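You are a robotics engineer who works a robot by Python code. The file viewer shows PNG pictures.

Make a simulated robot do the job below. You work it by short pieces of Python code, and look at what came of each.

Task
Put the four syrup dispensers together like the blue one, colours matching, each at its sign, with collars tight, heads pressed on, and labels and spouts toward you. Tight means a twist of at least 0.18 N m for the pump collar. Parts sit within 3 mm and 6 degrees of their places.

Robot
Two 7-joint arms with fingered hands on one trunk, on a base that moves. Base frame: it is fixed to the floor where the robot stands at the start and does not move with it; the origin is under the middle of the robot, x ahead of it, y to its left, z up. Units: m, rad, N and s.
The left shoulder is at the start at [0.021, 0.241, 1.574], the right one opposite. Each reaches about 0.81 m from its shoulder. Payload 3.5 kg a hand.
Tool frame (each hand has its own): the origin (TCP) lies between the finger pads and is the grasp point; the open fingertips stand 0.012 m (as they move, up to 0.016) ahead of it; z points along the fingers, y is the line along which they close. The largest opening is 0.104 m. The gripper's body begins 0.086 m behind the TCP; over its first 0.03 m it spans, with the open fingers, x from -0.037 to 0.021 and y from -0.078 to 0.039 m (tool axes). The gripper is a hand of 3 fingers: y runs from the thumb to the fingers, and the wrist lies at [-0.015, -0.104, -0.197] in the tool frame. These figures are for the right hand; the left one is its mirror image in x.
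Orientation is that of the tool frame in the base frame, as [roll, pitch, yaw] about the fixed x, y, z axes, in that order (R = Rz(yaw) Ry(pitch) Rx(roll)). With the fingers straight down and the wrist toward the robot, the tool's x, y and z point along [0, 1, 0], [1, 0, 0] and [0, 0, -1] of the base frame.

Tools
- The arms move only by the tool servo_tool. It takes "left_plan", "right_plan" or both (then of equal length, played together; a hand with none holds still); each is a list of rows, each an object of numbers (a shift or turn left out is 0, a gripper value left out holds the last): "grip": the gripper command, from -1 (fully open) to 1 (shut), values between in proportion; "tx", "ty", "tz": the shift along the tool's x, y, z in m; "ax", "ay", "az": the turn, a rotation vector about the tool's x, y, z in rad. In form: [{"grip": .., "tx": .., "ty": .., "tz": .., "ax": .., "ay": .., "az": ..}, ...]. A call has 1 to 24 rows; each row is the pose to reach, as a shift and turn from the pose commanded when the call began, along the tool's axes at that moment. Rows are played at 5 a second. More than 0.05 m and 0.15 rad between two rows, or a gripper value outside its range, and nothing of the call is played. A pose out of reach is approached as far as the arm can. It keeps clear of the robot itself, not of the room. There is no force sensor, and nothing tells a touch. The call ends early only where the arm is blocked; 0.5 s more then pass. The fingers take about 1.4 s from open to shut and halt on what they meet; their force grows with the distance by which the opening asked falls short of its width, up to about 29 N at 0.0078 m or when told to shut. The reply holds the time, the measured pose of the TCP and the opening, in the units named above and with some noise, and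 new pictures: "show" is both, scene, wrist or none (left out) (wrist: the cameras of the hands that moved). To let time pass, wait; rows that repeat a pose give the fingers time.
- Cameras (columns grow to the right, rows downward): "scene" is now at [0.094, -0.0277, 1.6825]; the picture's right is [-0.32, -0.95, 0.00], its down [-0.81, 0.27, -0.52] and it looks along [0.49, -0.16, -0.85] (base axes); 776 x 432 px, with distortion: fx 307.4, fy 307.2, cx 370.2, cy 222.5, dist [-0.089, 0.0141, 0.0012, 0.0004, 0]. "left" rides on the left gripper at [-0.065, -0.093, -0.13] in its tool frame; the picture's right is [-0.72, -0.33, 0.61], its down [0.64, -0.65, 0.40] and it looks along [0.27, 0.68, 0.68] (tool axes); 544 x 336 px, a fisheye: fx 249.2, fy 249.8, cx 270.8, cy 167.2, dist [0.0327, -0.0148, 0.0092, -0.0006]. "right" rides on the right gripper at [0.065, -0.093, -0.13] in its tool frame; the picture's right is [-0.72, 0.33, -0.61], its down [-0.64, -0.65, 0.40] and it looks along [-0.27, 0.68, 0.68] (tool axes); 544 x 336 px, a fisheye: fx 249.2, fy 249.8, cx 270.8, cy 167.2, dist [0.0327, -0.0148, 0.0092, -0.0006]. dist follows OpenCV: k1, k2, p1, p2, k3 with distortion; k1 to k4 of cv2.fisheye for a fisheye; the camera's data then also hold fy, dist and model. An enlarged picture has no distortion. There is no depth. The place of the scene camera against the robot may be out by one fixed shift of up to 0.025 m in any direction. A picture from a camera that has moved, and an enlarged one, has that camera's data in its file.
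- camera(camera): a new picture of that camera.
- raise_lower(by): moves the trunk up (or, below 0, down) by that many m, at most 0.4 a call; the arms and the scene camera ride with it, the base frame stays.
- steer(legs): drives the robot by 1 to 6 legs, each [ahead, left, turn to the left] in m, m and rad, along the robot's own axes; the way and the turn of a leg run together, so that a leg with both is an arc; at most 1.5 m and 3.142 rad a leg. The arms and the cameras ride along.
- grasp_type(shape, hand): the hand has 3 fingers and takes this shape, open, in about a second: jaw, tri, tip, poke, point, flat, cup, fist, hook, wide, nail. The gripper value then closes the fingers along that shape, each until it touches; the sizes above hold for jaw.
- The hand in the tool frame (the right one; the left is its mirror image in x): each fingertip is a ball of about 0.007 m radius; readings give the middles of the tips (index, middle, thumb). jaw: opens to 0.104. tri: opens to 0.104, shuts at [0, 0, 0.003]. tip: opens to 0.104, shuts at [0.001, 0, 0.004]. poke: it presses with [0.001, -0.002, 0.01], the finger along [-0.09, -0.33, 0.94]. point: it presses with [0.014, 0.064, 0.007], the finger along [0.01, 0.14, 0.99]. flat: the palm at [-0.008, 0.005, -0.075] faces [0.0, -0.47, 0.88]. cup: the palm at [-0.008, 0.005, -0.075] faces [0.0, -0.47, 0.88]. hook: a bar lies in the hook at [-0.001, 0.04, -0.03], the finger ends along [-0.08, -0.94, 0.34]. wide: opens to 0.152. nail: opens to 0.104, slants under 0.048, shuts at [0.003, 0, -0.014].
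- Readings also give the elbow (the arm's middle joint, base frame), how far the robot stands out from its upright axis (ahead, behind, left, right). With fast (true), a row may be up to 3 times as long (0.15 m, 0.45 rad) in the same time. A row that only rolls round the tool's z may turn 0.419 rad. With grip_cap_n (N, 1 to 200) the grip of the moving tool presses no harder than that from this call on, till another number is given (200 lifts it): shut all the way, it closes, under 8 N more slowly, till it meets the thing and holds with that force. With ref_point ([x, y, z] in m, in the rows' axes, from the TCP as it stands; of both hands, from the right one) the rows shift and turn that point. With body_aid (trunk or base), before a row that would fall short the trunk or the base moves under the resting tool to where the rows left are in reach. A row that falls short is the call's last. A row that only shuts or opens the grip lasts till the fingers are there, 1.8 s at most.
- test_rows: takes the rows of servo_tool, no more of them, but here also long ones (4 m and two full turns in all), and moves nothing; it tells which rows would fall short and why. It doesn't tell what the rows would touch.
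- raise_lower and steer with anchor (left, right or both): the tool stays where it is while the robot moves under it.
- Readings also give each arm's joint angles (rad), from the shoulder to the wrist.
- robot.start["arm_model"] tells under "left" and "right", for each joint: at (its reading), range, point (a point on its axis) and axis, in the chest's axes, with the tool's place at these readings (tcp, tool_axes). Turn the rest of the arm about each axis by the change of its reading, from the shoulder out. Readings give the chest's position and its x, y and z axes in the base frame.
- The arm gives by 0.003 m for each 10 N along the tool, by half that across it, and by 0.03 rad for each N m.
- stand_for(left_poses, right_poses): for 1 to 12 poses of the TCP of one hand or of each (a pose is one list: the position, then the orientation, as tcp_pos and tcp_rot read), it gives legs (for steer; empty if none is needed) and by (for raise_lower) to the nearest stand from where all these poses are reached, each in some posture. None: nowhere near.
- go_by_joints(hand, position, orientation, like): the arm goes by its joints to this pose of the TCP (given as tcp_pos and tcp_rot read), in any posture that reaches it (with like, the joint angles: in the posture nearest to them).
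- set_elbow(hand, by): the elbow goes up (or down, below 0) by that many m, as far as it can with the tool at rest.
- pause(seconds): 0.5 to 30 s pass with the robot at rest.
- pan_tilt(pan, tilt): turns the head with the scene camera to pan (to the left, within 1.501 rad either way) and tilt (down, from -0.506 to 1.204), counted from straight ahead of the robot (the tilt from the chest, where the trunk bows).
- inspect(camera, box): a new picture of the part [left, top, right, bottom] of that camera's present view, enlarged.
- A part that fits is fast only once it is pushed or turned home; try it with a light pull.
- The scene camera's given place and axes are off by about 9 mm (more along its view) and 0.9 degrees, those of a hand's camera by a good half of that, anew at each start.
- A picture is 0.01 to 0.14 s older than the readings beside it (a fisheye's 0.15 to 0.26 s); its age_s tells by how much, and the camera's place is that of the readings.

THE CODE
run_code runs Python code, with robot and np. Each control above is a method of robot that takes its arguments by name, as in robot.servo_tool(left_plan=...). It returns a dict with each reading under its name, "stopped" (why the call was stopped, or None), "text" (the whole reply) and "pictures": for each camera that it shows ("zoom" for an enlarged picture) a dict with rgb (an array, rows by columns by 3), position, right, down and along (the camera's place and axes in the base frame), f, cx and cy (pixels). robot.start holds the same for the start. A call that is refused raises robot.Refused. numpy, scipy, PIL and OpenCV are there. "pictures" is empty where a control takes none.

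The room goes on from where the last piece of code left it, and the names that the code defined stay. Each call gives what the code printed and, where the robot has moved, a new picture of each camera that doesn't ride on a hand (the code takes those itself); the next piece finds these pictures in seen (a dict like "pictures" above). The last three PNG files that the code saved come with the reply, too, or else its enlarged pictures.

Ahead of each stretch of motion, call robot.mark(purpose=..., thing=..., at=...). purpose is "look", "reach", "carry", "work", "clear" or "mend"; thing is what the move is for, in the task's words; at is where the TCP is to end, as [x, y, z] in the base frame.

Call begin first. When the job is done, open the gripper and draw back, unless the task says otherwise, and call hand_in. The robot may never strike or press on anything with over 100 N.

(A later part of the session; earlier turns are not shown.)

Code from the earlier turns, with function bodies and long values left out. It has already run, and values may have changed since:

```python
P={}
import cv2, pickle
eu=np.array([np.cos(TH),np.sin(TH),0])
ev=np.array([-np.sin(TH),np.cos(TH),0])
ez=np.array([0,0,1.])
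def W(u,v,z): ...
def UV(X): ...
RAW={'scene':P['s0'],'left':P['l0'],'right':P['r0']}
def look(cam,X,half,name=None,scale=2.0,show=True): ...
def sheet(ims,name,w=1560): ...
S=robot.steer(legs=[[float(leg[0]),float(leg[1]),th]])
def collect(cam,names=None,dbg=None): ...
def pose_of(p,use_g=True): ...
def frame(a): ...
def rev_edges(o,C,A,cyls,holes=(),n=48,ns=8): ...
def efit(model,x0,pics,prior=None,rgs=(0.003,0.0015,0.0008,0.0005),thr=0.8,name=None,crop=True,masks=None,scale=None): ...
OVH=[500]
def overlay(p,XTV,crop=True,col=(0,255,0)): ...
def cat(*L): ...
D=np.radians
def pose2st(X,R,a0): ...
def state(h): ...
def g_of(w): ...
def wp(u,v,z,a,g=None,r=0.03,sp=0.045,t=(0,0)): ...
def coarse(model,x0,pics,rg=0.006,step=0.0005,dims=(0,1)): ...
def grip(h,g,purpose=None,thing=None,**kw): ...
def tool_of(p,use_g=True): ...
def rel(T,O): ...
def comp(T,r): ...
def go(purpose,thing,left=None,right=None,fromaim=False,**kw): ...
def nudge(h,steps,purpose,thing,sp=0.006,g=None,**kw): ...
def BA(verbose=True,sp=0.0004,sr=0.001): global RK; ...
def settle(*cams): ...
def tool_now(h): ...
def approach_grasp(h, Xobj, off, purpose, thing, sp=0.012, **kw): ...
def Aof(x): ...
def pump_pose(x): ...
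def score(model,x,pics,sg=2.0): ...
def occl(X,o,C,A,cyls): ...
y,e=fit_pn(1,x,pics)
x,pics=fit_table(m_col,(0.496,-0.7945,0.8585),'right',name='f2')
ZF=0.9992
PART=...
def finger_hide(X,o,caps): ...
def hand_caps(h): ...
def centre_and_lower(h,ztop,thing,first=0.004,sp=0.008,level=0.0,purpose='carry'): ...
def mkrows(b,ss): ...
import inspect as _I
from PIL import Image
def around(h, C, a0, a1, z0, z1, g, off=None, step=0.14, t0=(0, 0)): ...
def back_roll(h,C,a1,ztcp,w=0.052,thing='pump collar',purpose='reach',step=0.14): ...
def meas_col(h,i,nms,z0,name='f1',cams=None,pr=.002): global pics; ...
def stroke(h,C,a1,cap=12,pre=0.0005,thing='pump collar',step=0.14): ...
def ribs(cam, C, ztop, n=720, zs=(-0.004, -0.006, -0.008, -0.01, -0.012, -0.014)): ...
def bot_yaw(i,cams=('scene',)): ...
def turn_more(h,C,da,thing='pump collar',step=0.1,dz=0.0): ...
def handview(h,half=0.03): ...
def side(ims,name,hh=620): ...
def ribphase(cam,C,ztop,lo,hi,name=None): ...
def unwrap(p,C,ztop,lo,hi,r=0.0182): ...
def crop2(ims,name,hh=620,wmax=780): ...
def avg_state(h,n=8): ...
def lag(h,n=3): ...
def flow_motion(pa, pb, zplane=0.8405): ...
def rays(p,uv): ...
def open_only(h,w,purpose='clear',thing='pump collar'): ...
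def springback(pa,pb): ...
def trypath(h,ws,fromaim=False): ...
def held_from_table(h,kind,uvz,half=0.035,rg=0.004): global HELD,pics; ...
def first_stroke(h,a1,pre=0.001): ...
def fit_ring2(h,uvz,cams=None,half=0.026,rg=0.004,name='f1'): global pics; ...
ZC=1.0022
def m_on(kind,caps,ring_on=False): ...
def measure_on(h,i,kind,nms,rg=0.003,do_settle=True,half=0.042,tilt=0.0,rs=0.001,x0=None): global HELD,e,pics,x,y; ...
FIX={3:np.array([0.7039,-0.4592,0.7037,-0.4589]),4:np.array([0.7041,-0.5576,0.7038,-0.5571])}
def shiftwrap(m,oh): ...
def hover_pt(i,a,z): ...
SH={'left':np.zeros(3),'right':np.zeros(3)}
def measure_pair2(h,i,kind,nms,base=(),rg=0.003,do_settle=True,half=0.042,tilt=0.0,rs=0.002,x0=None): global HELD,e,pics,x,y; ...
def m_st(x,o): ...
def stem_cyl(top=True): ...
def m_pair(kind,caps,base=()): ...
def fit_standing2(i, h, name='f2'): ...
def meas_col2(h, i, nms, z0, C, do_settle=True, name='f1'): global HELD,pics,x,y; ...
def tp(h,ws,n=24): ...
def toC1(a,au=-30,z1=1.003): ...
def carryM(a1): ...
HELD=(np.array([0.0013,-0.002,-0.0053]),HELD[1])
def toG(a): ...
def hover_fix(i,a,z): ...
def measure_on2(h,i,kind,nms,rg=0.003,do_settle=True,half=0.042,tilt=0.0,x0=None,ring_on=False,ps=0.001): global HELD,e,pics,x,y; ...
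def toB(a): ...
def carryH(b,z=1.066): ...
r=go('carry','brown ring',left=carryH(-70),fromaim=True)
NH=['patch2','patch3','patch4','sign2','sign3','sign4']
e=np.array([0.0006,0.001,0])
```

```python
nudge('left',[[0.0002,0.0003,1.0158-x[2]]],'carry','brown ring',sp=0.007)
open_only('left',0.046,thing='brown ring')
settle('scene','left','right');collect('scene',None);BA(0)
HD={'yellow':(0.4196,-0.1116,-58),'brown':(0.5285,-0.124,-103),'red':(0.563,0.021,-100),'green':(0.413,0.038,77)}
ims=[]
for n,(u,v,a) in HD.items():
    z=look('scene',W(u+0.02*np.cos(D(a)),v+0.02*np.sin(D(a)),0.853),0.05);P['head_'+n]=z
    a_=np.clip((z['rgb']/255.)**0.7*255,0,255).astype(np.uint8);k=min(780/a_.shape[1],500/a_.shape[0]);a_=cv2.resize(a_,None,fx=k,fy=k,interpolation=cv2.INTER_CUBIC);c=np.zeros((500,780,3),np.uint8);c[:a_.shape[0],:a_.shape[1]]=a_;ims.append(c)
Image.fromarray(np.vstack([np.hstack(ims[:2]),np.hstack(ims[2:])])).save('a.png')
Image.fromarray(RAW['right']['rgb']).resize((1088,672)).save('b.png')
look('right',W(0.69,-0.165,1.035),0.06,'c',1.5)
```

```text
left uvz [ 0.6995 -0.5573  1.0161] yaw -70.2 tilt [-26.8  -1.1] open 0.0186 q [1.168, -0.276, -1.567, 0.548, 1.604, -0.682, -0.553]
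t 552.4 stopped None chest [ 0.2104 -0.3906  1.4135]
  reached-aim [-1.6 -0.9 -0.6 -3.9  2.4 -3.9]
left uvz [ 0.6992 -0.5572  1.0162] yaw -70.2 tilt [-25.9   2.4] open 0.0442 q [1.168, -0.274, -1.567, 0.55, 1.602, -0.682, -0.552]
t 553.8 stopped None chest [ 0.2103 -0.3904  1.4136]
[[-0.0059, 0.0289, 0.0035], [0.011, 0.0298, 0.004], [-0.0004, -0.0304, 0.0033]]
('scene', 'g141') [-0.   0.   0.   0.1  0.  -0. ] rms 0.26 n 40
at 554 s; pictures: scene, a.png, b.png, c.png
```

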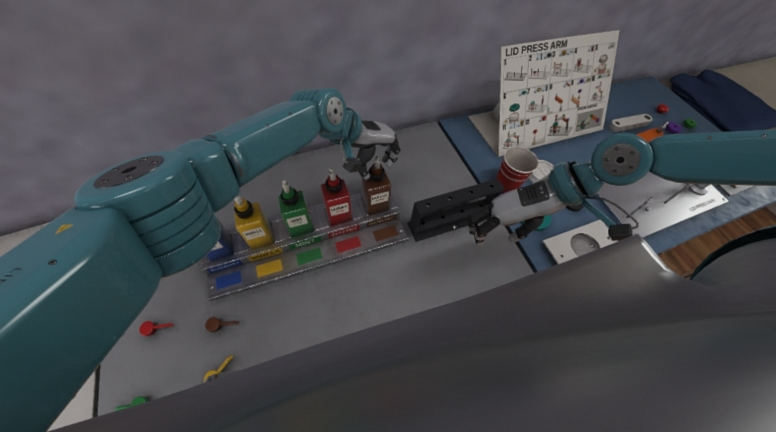

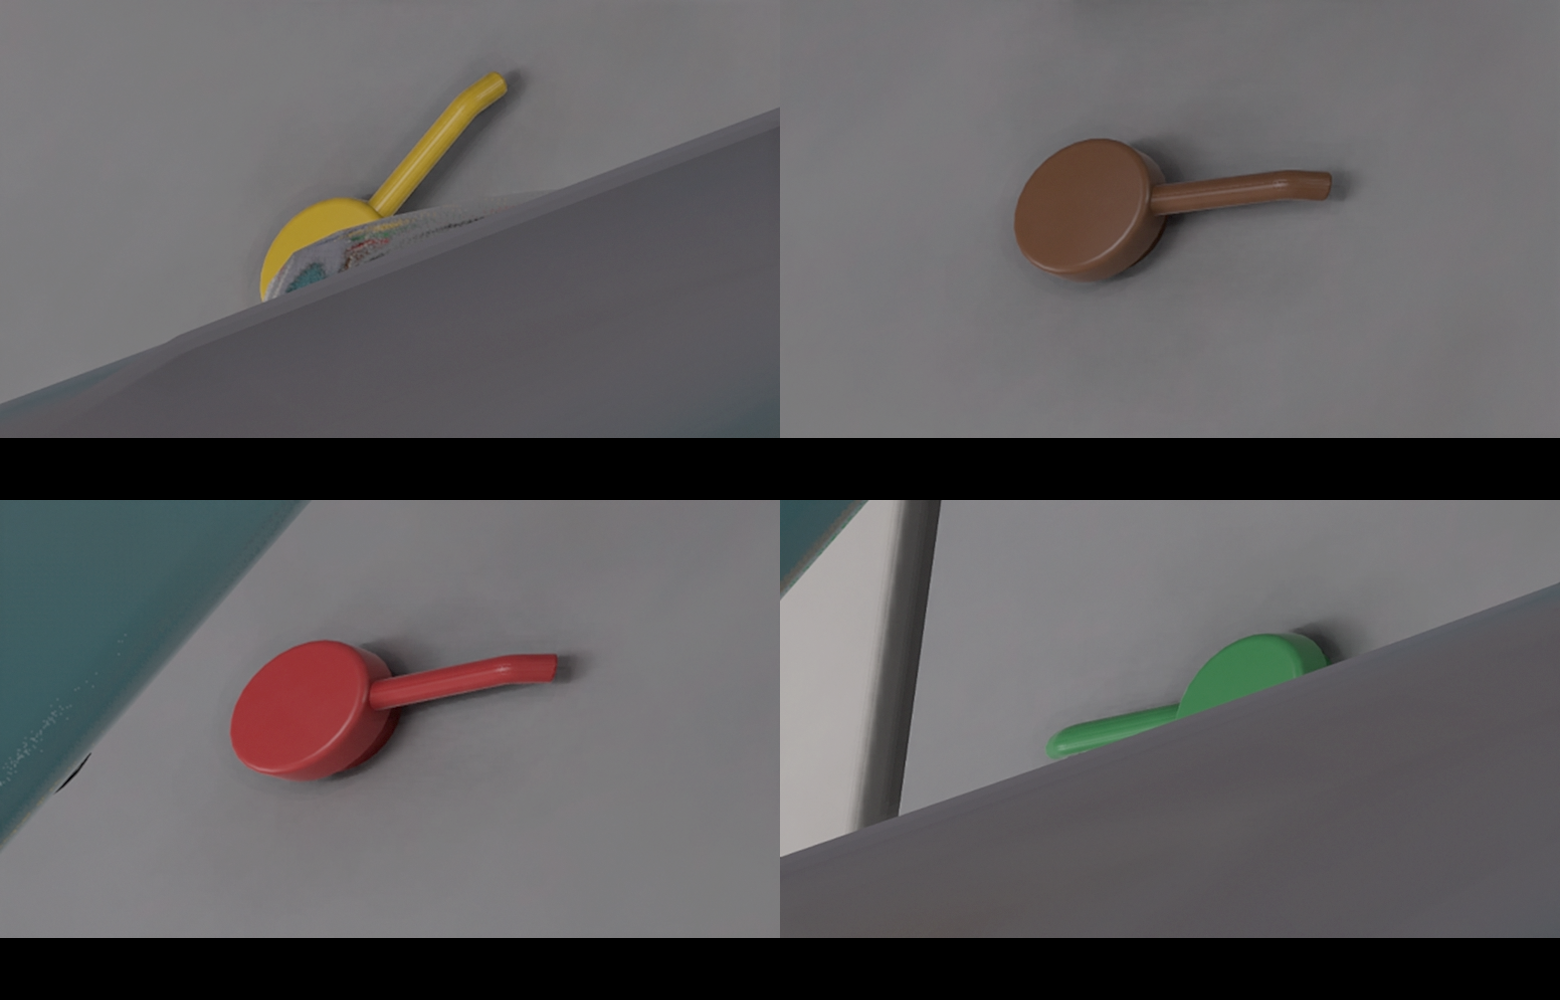

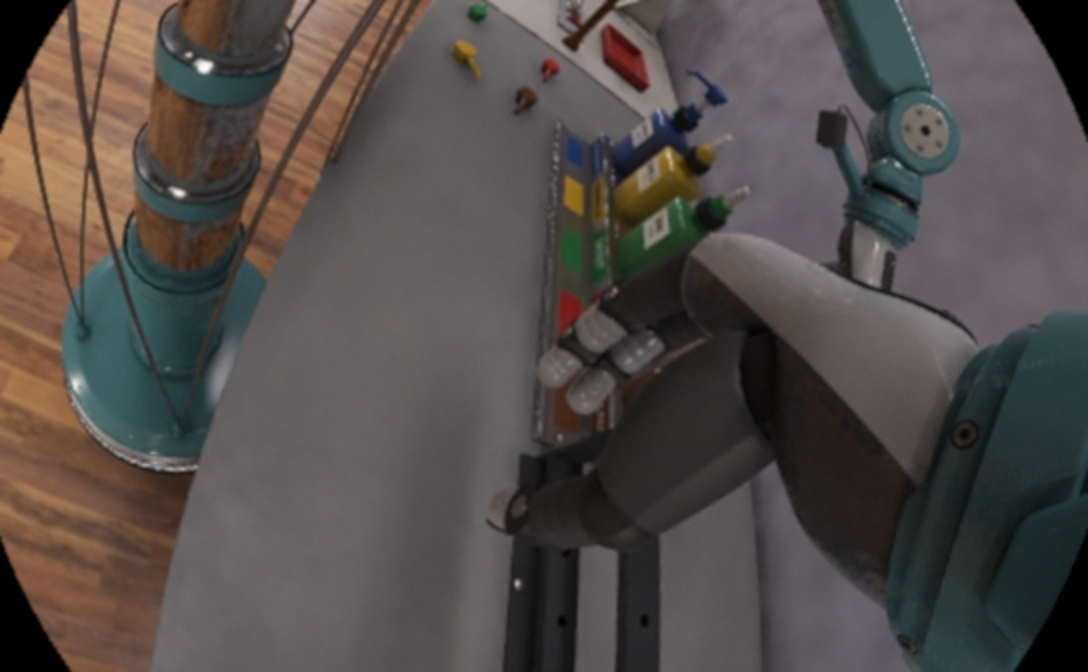

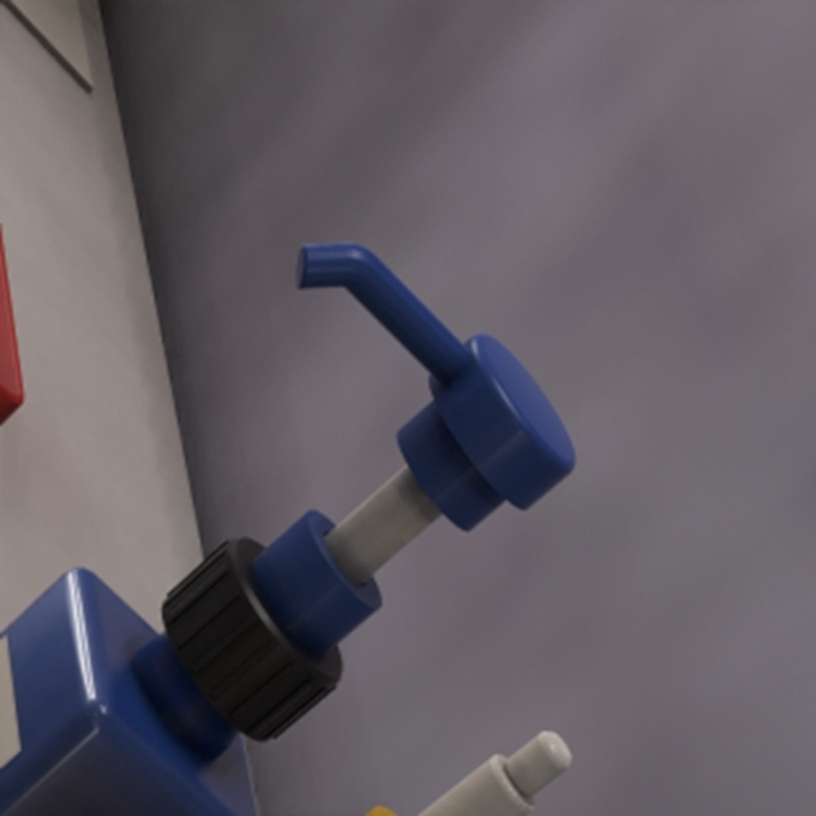

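```python
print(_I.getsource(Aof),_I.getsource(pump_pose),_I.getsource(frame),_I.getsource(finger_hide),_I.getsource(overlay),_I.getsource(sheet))
def Rhead(x):
    A=Aof(x);f=np.cos(x[5])*eu+np.sin(x[5])*ev;f=f-A*(f@A);f/=np.linalg.norm(f);return np.array([f,np.cross(A,f),A]).T
def tube(o,a,b,r,n=10,m0=.1,m1=.9):
    d=(b-a)/np.linalg.norm(b-a);X=[];T=[]
    for t in np.linspace(m0,m1,n):
        c=a+(b-a)*t;w=o-c;w=w-d*(w@d);L=np.linalg.norm(w);w/=L;s=np.cross(d,w);k=r/L
        for sg in(1,-1): X.append(c+r*(sg*s*np.sqrt(1-k*k)+w*k));T.append(d)
    return np.array(X),np.array(T),np.ones(len(X),bool)
def near_seg(X,o,a,b,r):
    # is the way from X to o blocked by the capsule a-b
    hid=np.zeros(len(X),bool);Dd=o-X;Dd/=np.linalg.norm(Dd,axis=1)[:,None]
    for t in np.linspace(0,1,14):
        c=a+(b-a)*t;s=((c-X)*Dd).sum(1);hid|=(s>0)&(np.linalg.norm(c-X-s[:,None]*Dd,axis=1)<r)
    return hid
# G: R, rho, hdisc, rhub, H, z0, kr, kz, tr, tz, rs
GH=np.array([0.016,0.0015,0.0112,0.0115,0.0205,-0.005,0.048,-0.008,0.055,-0.016,0.0034])
def m_headG(x,o,G):
    R_,rho,hd,rh,H,z0,kr,kz,tr,tz,rs=G;C=W(*x[:3]);B=Rhead(x);A=B[:,2];ol=B.T@(o-C)
    cy=[(R_,-hd,-rho,'bs'),(rh,-H,-hd,'bs')];X1,T1,v1=rev_edges(o,C,A,cy,ns=6)
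    t=np.linspace(0,2*np.pi,48,endpoint=False);er=np.c_[np.cos(t),np.sin(t),0*t];Pc=er*(R_-rho)+[0,0,-rho];d=ol-Pc;dr=(d*er).sum(1);ph=np.arctan2(np.maximum(-dr,0),d[:,2])
    X2=(Pc+rho*(np.cos(ph)[:,None]*er+np.sin(ph)[:,None]*np.array([0,0,1.])))@B.T+C;T2=np.c_[-np.sin(t),np.cos(t),0*t]@B.T;v2=dr<0
    p0,p1,p2=[C+B@np.array([r,0,z]) for r,z in((R_,z0),(kr,kz),(tr,tz))]
    S1=tube(o,p0,p1,rs,14,.1,.88);S2=tube(o,p1,p2,rs,5,.35,.9);d2=(p2-p1)/np.linalg.norm(p2-p1);S3=rev_edges(o,p2,-d2,[(rs,0,0.004,'b')],n=16)
    X3,T3,v3=cat(S1,S2,S3);v3&=~occl(X3,o,C,A,[(R_+.0003,-hd,0),(rh,-H,-hd)]);k=len(S1[0]);v3[k:]&=~near_seg(X3[k:],o,p0,p1,rs*1.05)
    X,T,v=cat((X1,T1,v1),(X2,T2,v2));v&=~near_seg(X,o,p0,p1,rs*1.15)&(np.linalg.norm(X-p0,axis=1)>rs*1.5)
    return cat((X,T,v),(X3,T3,v3))
def m_head(x,o): return m_headG(x,o,GH)
collect('right',None);BA(0)
pb_=look('right',W(0.685,-0.165,1.042),0.045);pbr=look('scene',W(0.524,-0.142,0.853),0.04);pr_=look('scene',W(0.56,0.003,0.853),0.04)
XH={};ims=[]
for n,p,x0 in(('blue',pb_,[0.7035,-0.165,1.056,0,0,np.pi]),('brown',pbr,[0.5285,-0.124,0.861,0,0,D(-103)]),('red',pr_,[0.563,0.021,0.861,0,0,D(-100)])):
    x0=coarse(m_head,x0,[p],0.008,0.0005,(0,2) if n=='blue' else (0,1))
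    XH[n]=efit(m_head,x0,[p],prior=[.003,.001 if n=='blue' else .003,.003 if n=='blue' else .0003,.002,.002,.1],rgs=(0.002,0.001,0.0006),name=ims);print(n,XH[n][:3],np.degrees(XH[n][5]),efit.n)
sheet(ims,'a.png')
```

```text
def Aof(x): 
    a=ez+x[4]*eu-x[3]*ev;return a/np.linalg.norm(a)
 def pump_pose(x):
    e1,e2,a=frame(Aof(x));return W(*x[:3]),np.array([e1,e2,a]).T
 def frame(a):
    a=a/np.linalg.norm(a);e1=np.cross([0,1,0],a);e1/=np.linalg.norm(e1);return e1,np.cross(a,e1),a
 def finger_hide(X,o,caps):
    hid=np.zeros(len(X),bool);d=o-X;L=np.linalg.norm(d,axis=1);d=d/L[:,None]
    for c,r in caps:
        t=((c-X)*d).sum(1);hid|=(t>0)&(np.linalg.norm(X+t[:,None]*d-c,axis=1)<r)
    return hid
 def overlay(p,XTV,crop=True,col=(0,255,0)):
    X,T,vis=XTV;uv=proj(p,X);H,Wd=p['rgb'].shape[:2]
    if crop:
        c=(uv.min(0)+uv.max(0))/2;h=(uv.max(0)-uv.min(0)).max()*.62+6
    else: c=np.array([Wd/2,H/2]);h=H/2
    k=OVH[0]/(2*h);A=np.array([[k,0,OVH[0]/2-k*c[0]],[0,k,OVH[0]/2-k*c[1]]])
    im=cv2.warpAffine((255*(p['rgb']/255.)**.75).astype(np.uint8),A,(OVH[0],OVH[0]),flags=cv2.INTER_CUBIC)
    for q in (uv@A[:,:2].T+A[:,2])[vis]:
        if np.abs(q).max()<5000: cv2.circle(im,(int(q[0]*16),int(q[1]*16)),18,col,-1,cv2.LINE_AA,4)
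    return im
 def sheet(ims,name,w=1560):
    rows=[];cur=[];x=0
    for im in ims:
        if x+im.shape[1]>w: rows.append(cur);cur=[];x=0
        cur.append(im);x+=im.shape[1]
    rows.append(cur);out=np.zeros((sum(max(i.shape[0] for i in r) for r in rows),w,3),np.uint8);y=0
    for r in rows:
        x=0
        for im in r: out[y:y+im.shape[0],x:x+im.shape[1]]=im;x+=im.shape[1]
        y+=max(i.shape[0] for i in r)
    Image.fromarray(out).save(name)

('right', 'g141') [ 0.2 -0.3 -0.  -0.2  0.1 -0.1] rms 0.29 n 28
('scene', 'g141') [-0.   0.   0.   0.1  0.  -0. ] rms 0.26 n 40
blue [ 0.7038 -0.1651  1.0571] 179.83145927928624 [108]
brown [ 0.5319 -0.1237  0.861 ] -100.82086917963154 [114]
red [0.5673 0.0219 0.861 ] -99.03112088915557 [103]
at 554 s; pictures: a.png
```

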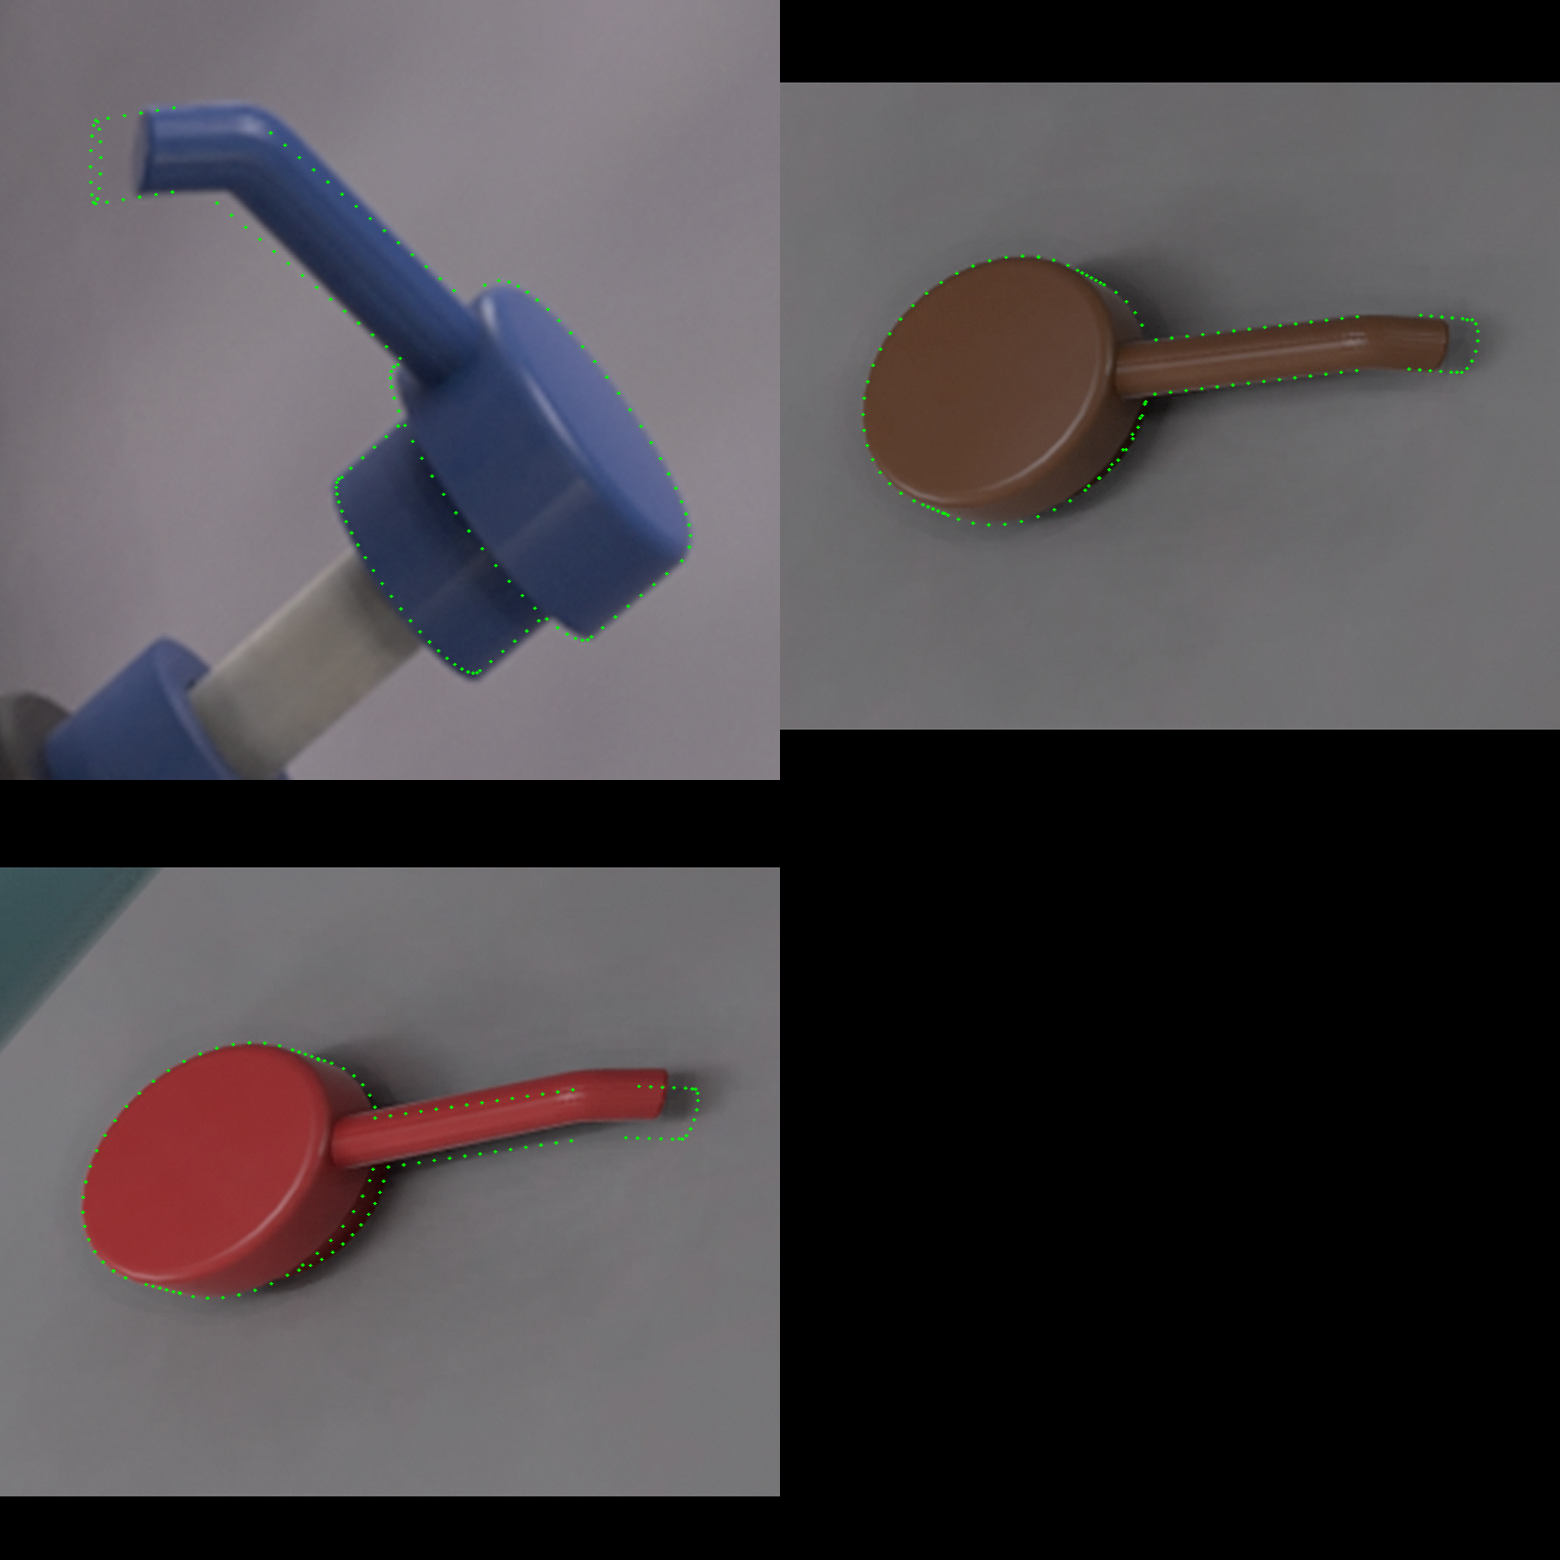

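```python
G0=GH.copy();G0[6:10]=[0.0465,-0.0063,0.0535,-0.0125]
xg=efit(lambda z,o:m_headG(z[:6],o,z[6:]),np.r_[XH['blue'][:5],np.pi,G0],[pb_],prior=[.001,.0002,.001,.002,.002,.002]+[.0005,.0005,.001,.001,.001,.001,.002,.002,.002,.002,.0005],rgs=(0.0015,0.001,0.0006,0.0004),name=(ims:=[]))
print(np.round(xg,4));GH=xg[6:].copy();XH['blue']=xg[:6]
ZT=0.8405+GH[4];OVH[0]=520;ims=[cv2.resize(ims[0],(520,520))]
pg_=look('right',W(0.415,0.055,0.853),0.05);py_=look('right',W(0.432,-0.127,0.853),0.05)
for n,ps,x0 in(('brown',[pbr],XH['brown']),('red',[pr_],XH['red']),('yellow',[py_],[0.422,-0.1116,0,0,0,D(-58)]),('green',[pg_],[0.416,0.038,0,0,0,D(77)])):
    x0=np.array(x0,float);x0[2]=ZT;x0=coarse(m_head,x0,ps,0.008,0.0005)
    best=max(((score(m_head,np.r_[x0[:5],x0[5]+D(d)],ps),d) for d in np.arange(-10,10.1,0.5)));x0[5]+=D(best[1])
    XH[n]=efit(m_head,x0,ps,prior=[.003,.003,.0002,.002,.002,.1],rgs=(0.001,0.0006),name=ims);print(n,XH[n][:3],np.degrees(XH[n][5]),efit.n)
sheet(ims,'a.png');OVH[0]=780
```

```text
[ 0.7041 -0.1651  1.0571 -0.0001 -0.0001  3.1416  0.0158  0.0016  0.0108  0.0118  0.0208 -0.0055  0.0464 -0.0063  0.0527 -0.0131  0.0033]
brown [ 0.532  -0.1237  0.8613] -101.31092325793519 [118]
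red [0.5672 0.0219 0.8613] -96.26579361853327 [120]
yellow [ 0.4226 -0.1124  0.8613] -51.91299865419946 [142]
green [0.4158 0.0382 0.8613] 81.55671219707628 [115]
at 554 s; pictures: a.png
```

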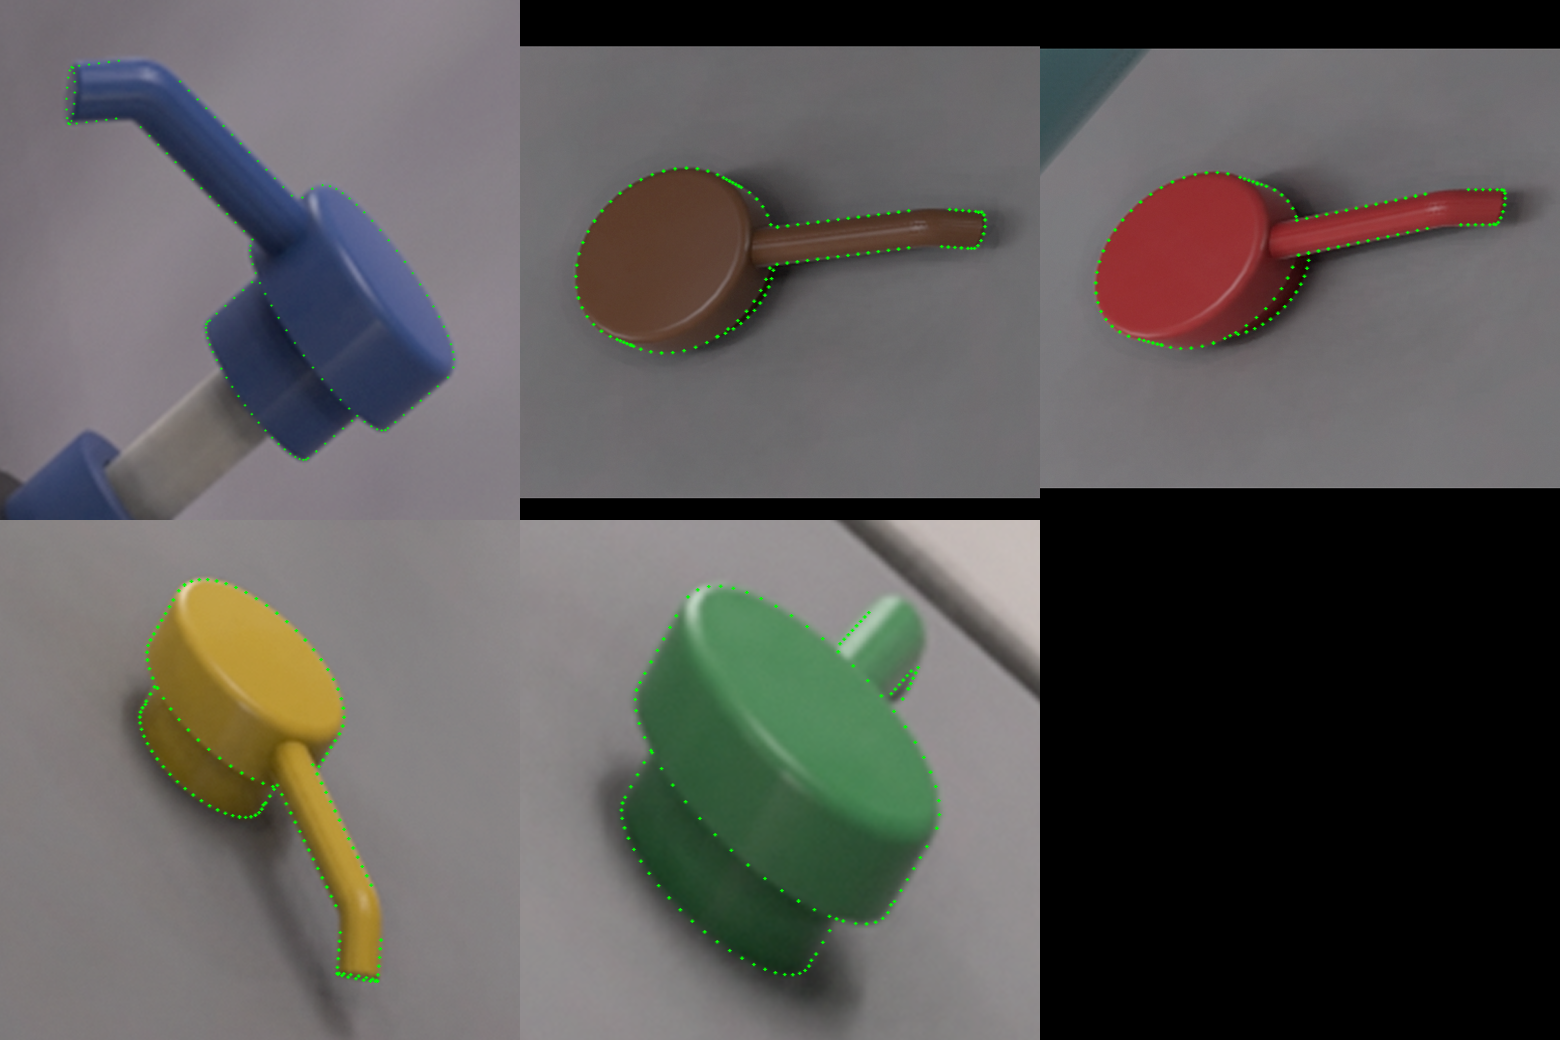

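```python
s=state('left');GO=g_of(0.054)
def pickyaw(n,b): return (np.degrees(XH[n][5])-180+b+180)%360-180
def to_head(n,a,via):
    u,v=XH[n][:2];return [wp(s[0],s[1],1.085,np.degrees(s[3]),r=0.015,sp=0.03,g=GO)]+via+[wp(u,v,0.99,a,r=0.04),wp(u,v,0.92,a)]
def back(n,a,i,b,z=1.078):
    u,v=XH[n][:2];f=FIX[i]
    return [wp(u,v,0.858,a,r=0.001),wp(u,v,0.95,a),wp(0.56,(v+f[1])/2,1.11,(a+b)/2,r=0.08),wp(f[0]-0.01,f[1],1.11,b,r=0.02),wp(f[0],f[1],z,b,r=0.001),wp(f[0],f[1],1.045,b)]
for b in (-72,-65,-55):
    a=pickyaw('brown',b);print(b,a,tp('left',to_head('brown',a,[wp(0.58,-0.38,1.11,-40,r=0.08)])+back('brown',a,4,b)))
for n,i,bs in(('red',3,(-80,-70,-60)),('yellow',1,(-110,-95,-80,-70)),('green',2,(45,60,75))):
    for b in bs:
        a=pickyaw(n,b);print(n,b,round(a),tp('left',to_head(n,a,[wp(0.58,-0.3,1.11,-40,r=0.08)])+back(n,a,i,b)))
```

```text
-72 6.689076742064799 ok
-65 13.689076742064799 ok
-55 23.6890767420648 ok
red -80 4 ok
red -70 14 ok
red -60 24 ok
yellow -110 18 short at [ 0.456 -0.153  1.016] yaw 6: joint 4 at its end (1 is at the shoulder
yellow -95 33 short at [ 0.476 -0.176  1.03 ] yaw 8: joint 4 at its end (1 is at the shoulder
yellow -80 48 ok
yellow -70 58 ok
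green 45 -53 short at [0.416 0.038 0.942] yaw -53: joint 3, 5 at its end (1 is at the shoul
green 60 -38 short at [ 0.53  -0.119  1.076] yaw 0: joint 2, 5 at its end (1 is at the shoul
green 75 -23 ok
at 554 s; pictures: scene
```

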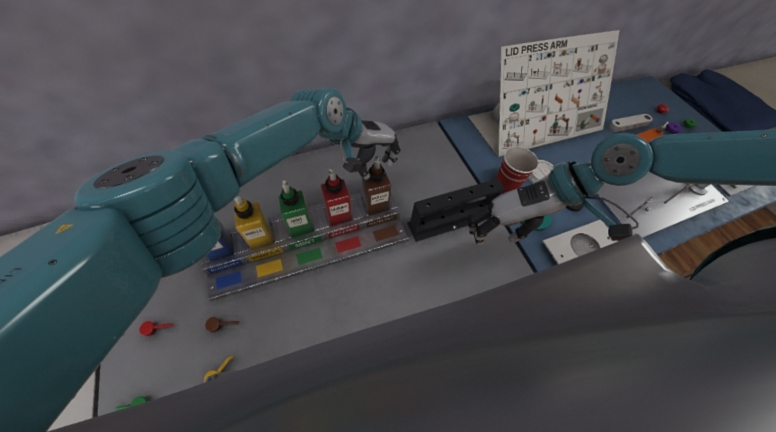

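```python
aB=pickyaw('brown',-68)
go('reach','brown head',left=to_head('brown',aB,[wp(0.58,-0.38,1.11,-40,r=0.08)]),fromaim=True)
def fit_head_table(h,n,held=False,rg=0.004,name='f1'):
    global pics,HELD
    x0=XH[n].copy();c=W(x0[0]+0.017*np.cos(x0[5]),x0[1]+0.017*np.sin(x0[5]),0.853);pics=[look(h,c,0.048)];caps=hand_caps(h);hh={}
    def m(x,o):
        X,T,v=m_head(x,o)
        if 0 not in hh: hh[0]=finger_hide(X,o,caps)
        return X,T,v&~hh[0]
    x0=coarse(m,x0,pics,rg,0.0005);best=max(((score(m,np.r_[x0[:5],x0[5]+D(d)],pics),d) for d in np.arange(-8,8.1,0.5)));x0[5]+=D(best[1]);hh.clear()
    x=efit(m,x0,pics,prior=[.003,.003,.001,.02 if held else .003,.02 if held else .003,.05],rgs=(0.001,0.0006,0.0004),name=name)
    print(n,np.round(x[:3],4),'tilt',np.round(x[3:5]*1000),'spout %.1f'%np.degrees(x[5]),efit.n)
    if held: HELD=rel(tool_of(pics[0]),(W(*x[:3]),Rhead(x)));print('held',np.round(HELD[0]*1000,1))
    return x
settle('left','scene');[collect(c,None) for c in('scene','left')];BA(0)
xb=fit_head_table('left','brown')
```

```text
left uvz [ 0.5331 -0.1241  0.9204] yaw 10.2 tilt [-2.1  0.2] open 0.0525 q [0.784, 1.016, -1.794, 2.023, -0.058, -1.119, 1.871]
t 558.1 stopped None chest [ 0.2101 -0.3912  1.4142]
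  reached-aim [ 1.2 -0.5  0.4 -9.4 -2.1  0.2]
('left', 'g142') [ 0.6  0.3 -1.4  0.2  1.3  0.8] rms 0.42 n 24
('scene', 'g142') [ 0.  0. -0.  0. -0. -0.] rms 0.29 n 44
brown [ 0.532  -0.1236  0.8611] tilt [-1. -1.] spout -101.3 [115]
at 559 s; pictures: scene, f1.png
```

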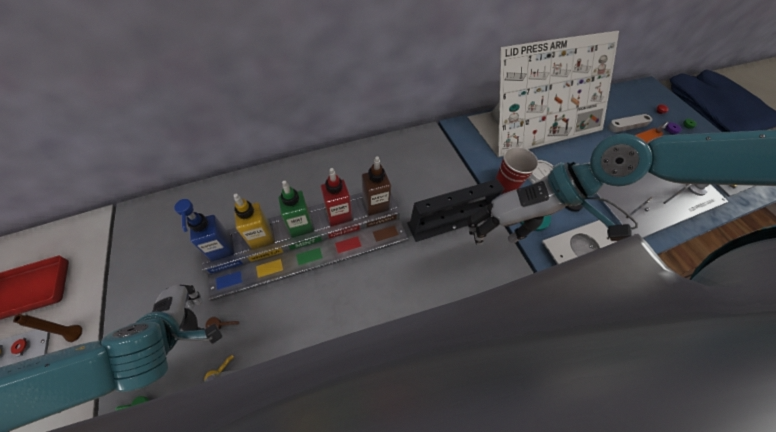

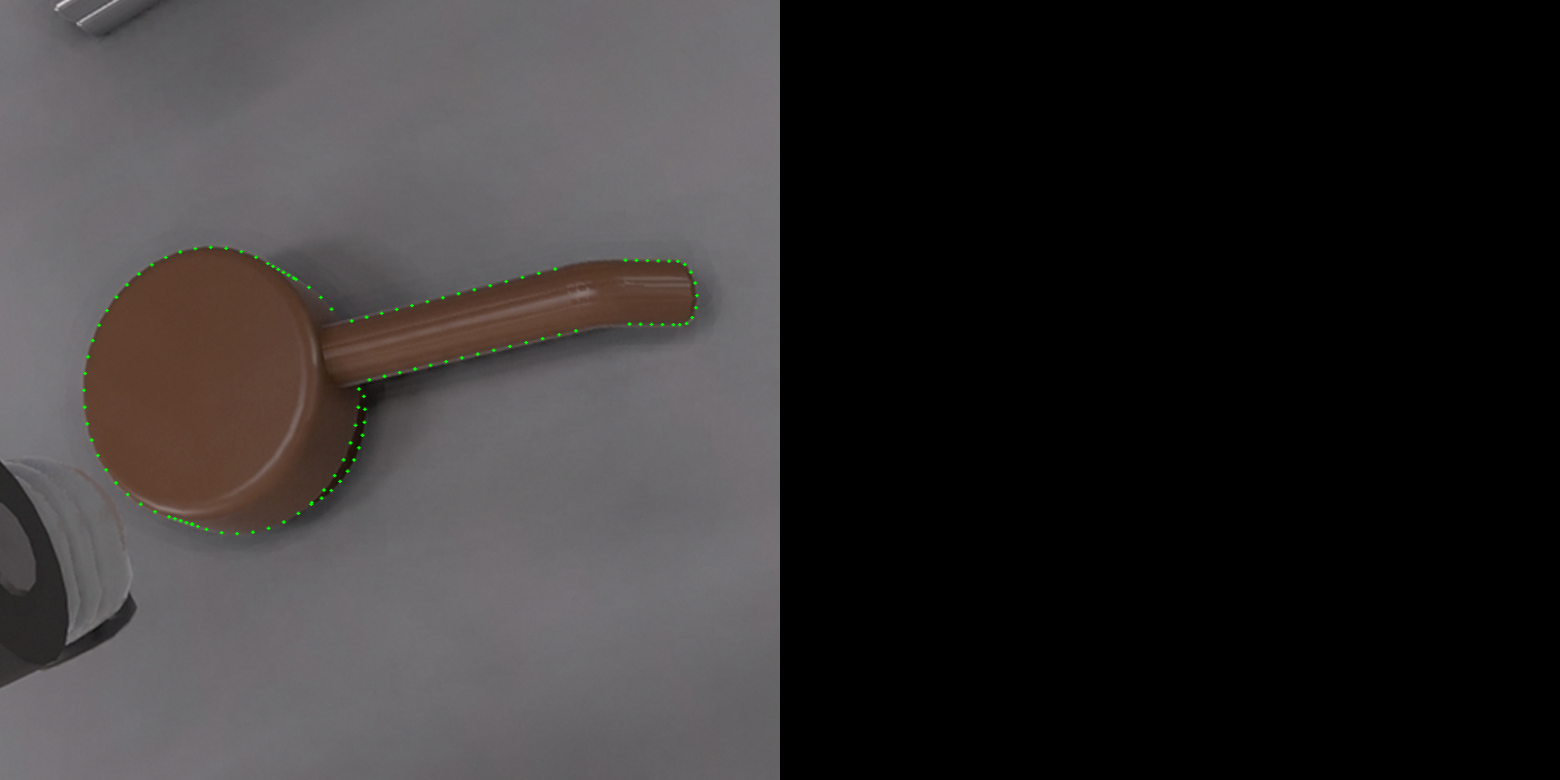

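```python
approach_grasp('left',W(*xb[:3]),[0.002,-0.0012,-0.002],'reach','brown head',sp=0.02)
grip('left',1,grip_cap_n=12)
settle('left');xh=fit_head_table('left','brown',held=True);print(S['left_opening'],S['left_fingertips'])
```

```text
shift [  0.1433  -1.1306 -60.2931]
left uvz [ 0.5317 -0.1244  0.8598] yaw 10.2 tilt [-2.1  0.2] open 0.0525 q [0.705, 0.899, -1.817, 1.798, -0.148, -1.025, 1.969]
t 559.8 stopped None chest [ 0.2114 -0.3902  1.4119]
  reached-aim [-0.4  0.4  0.1 -9.4 -2.1  0.2]
left uvz [ 0.5315 -0.1245  0.86  ] yaw 10.2 tilt [-2.1  0.2] open 0.0249 q [0.705, 0.899, -1.817, 1.799, -0.148, -1.026, 1.969]
t 561.7 stopped None chest [ 0.2114 -0.3902  1.4119]
[[-0.0066, 0.0174, 0.0043], [0.011, 0.0171, 0.0038], [-0.0001, -0.0208, 0.0025]]
brown [ 0.5301 -0.1236  0.8607] tilt [-8. -4.] spout -100.4 [92]
held [ 2.  -1.6 -2. ]
0.023 [[-0.0067, 0.0177, 0.0039], [0.0121, 0.0166, 0.0037], [0.0002, -0.0218, 0.0028]]
at 562 s; pictures: scene, f1.png
```

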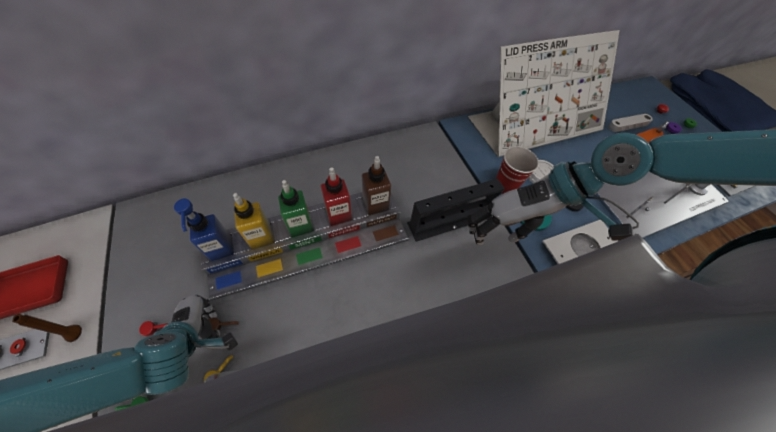

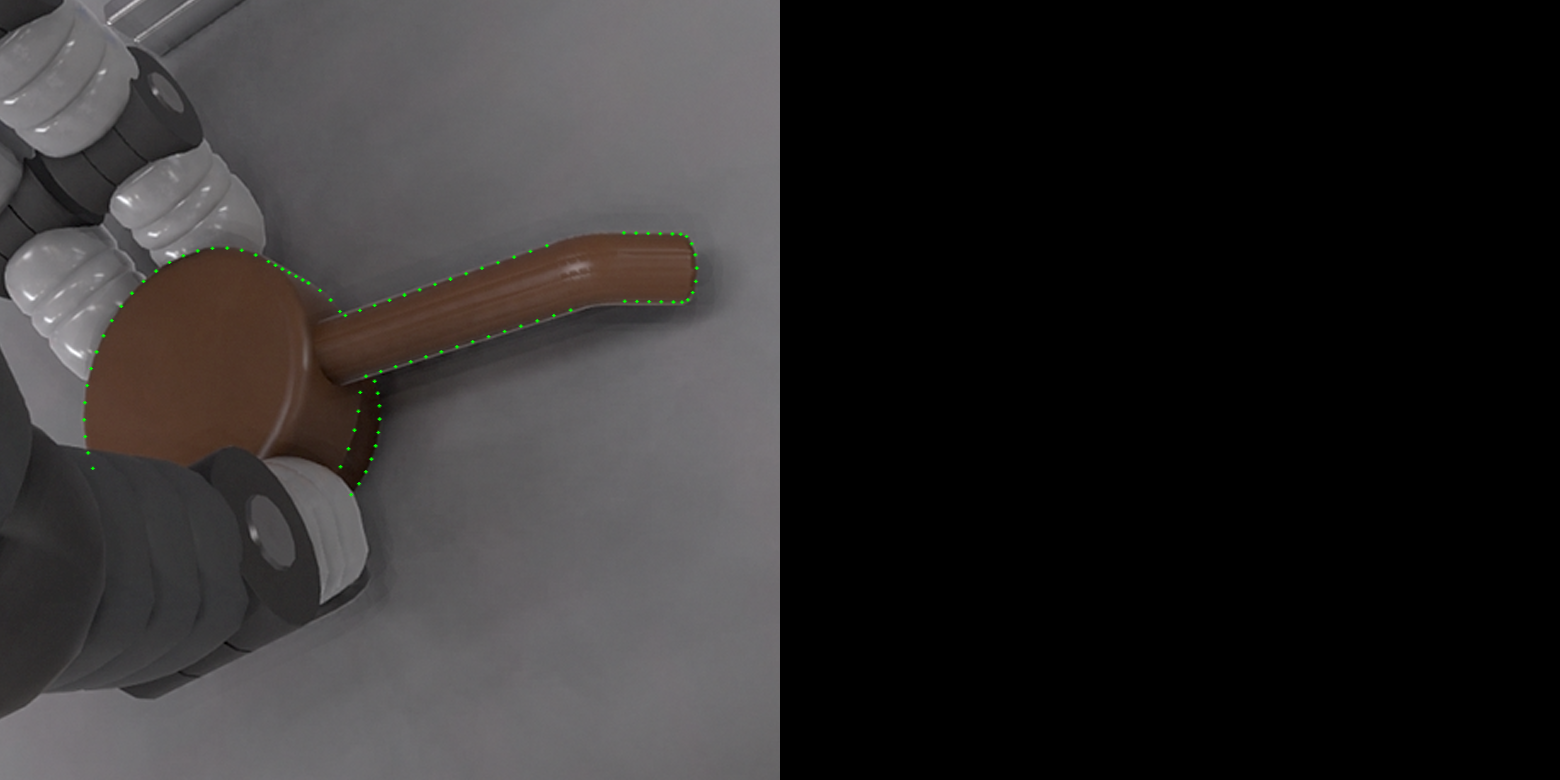

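```python
def head_tool(i,ztop,uv=None):
    f=FIX[i] if uv is None else uv;O=(W(f[0],f[1],ztop),Rhead([0,0,0,0,0,np.pi]));R=O[1]@HELD[1].T;return O[0]-R@HELD[0],R
def held_head(h):
    O=comp(tool_now(h),HELD);a=O[1][:,2];f=O[1][:,0];return np.r_[UV(O[0]),-a@ev/a[2],a@eu/a[2],np.arctan2(f@ev,f@eu)%(2*np.pi)]
def m_headon(caps):
    hh={}
    def m(x,o):
        C,A=W(*x[:3]),Aof(x);B=Rhead(x);N=W(x[6],x[7],ZF);sc=stem_cyl()[:2];X1,T1,v1=m_head(x[:6],o)
        S_=rev_edges(o,N,ez,sc,ns=14);S_[2][:]&=(S_[0][:,2]>1.0165)&(S_[0][:,2]<x[2]-GH[4]-0.0005)
        R_=rev_edges(o,W(x[10],x[11],1.0152),ez,PART['ring'][0]);K_=rev_edges(o,W(x[8],x[9],ZC),ez,PART['col'][0])
        for E in(R_,K_): E[2][:]&=~occl(E[0],o,N,ez,[(r+.0007,a,b) for r,a,b,f in sc])
        K_[2][:]&=~occl(K_[0],o,N,ez,[(0.0128,0.0032,0.0165)])
        X2,T2,v2=cat(S_,R_,K_);v2&=~occl(X2,o,C,A,[(GH[0]+.0008,-GH[2],0),(GH[3]+.0008,-GH[4],-GH[2])])
        p0,p1,p2=[C+B@np.array([r,0,z]) for r,z in((GH[0],GH[5]),GH[6:8],GH[8:10])];key=tuple(np.round(o,3))
        X,T,v=cat((X1,T1,v1),(X2,T2,v2))
        if key not in hh: hh[key]=finger_hide(X,o,caps)|np.r_[np.zeros(len(X1),bool),near_seg(X2,o,p0,p1,0.0043)|near_seg(X2,o,p1,p2,0.0043)]
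        return X,T,v&~hh[key]
    return m
def measure_head(h,i,nms,do_settle=True,rg=0.003,tilt=0.0,x0=None,held=True,dyaw=4,cams=None):
    global x,y,pics,HELD,e
    if do_settle:
        settle('scene',h)
        for c in('scene',h): collect(c,nms)
        BA(0)
    x0=held_head(h) if x0 is None else np.array(x0,float);N=FIX[i]
    X=W(N[0]-0.012,N[1],(x0[2]+0.99)/2);pics=[look(c,X,0.056) for c in (cams or (h,'scene'))];caps=hand_caps(h);oh=pose_of(pics[0])[0]
    pr=[.003,.003,.002,.08,.08,.08,.001,.001,.001,.001,.001,.001,.001,.001,.001];M=lambda: shiftwrap(m_headon(caps),oh)
    y0=np.r_[x0,N[:2],N[2:4],N[:2],0,0,0];mm=M();npart=len(m_head(x0,oh)[0])
    def mfix(z,o):
        y=y0.copy();y[[6,8,10]]+=z[0];y[[7,9,11]]+=z[1];y[12:14]=z[2:4];X,T,v=mm(y,o);v=v.copy();v[:npart]=False;return X,T,v
    z=coarse(mfix,np.zeros(4),pics[1:],0.002,0.00025,(0,1));z=coarse(mfix,z,pics[:1],0.003,0.00025,(2,3));y0[[6,8,10]]+=z[0];y0[[7,9,11]]+=z[1];y0[12:14]=z[2:4];best=None
    for t in ([(0,0)] if not tilt else [(a,b) for a in(-tilt,0,tilt) for b in(-tilt,0,tilt)]):
        y=y0.copy();y[3:5]+=t;y=coarse(M(),y,pics,rg,0.0005,(0,1,2));m=M()
        y[5]+=D(max((score(m,np.r_[y[:5],y[5]+D(d),y[6:]],pics),d) for d in np.arange(-dyaw,dyaw+.1,0.5))[1])
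        y=efit(m,y,pics,prior=pr,rgs=(0.001,0.0006,0.0004));sc=score(m,y,pics)
        if best is None or sc>best[0]: best=(sc,y)
    y=efit(M(),best[1],pics,prior=pr,rgs=(0.0005,0.0003),name='f1');x=y[:6];SH[h]=y[12:].copy();FIX[i]=y[6:10].copy()
    if held: HELD=rel(tool_of(pics[0]),(W(*x[:3]),Rhead(x)))
    bot=UV(W(*x[:3])-GH[4]*Aof(x));e=np.r_[y[6:8]-bot[:2],0]
    print('head',np.round(x[:3],4),'tilt',np.round(x[3:5]*1000),'spout %.1f'%np.degrees(x[5]),'stem',np.round(y[6:8],4),'collar',np.round(y[8:10],4),'camshift',np.round(SH[h]*1000,1),efit.n,'\n stem - hub bottom',np.round(e[:2]*1000,2),'hub z %.4f'%bot[2],'held',np.round(HELD[0]*1000,1),S[h+'_fingertips'])
def carry_head(i,thing,zh=1.077):
    s=state('left');T=head_tool(i,zh);E=pose2st(*T,s[3]+D(-80 if thing!='green head' else 98));a0,b=np.degrees(s[3]),np.degrees(E[3])
    ws=[wp(s[0],s[1],0.94,a0,sp=0.03,r=0.03),wp(max(s[0],0.55)+0.01,s[1]+(E[1]-s[1])*.3,1.10,a0+(b-a0)*.4,r=0.08),wp(E[0]-0.015,E[1]+0.01,1.11,b,r=0.03,t=E[4:6]),wp(E[0],E[1],E[2]+0.015,b,r=0.008,sp=0.02,t=E[4:6]),wp(*E[:3],b,sp=0.012,t=E[4:6])]
    print('place yaw',b,tp('left',ws+[wp(E[0],E[1],1.045,b)]));return ws
ws=carry_head(4,'brown head')
if go('carry','brown head',left=ws,fromaim=True): measure_head('left',4,NH,tilt=0.02,rg=0.004)
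```

```text
place yaw -69.28775577146259 ok
left uvz [ 0.7025 -0.5623  1.0737] yaw -69.3 tilt [ 7.7 -4.6] open 0.0223 q [1.278, -0.218, -1.552, 0.745, 1.475, -0.784, -0.304]
t 566.3 stopped None chest [ 0.21   -0.3906  1.4147]
  reached-aim [-0.5 -2.4 -1.3 -0.5  3.   2.7]
('left', 'g144') [ 0.4 -0.6  0.2 -1.4 -0.9 -0.2] rms 0.25 n 4
('scene', 'g144') [-0.  -0.   0.  -0.1  0.   0.3] rms 0.27 n 24
head [ 0.7033 -0.5597  1.0755] tilt [ 11. -17.] spout 179.7 stem [ 0.7039 -0.5574] collar [ 0.7034 -0.5569] camshift [ 0.1  0.4 -0.4] [308, 352] 
 stem - hub bottom [0.23 2.09] hub z 1.0547 held [ 2.2 -0.7 -1.6] [[-0.0067, 0.0177, 0.0039], [0.0128, 0.0172, 0.0033], [0.0002, -0.0218, 0.0028]]
at 567 s; pictures: scene, f1.png
```

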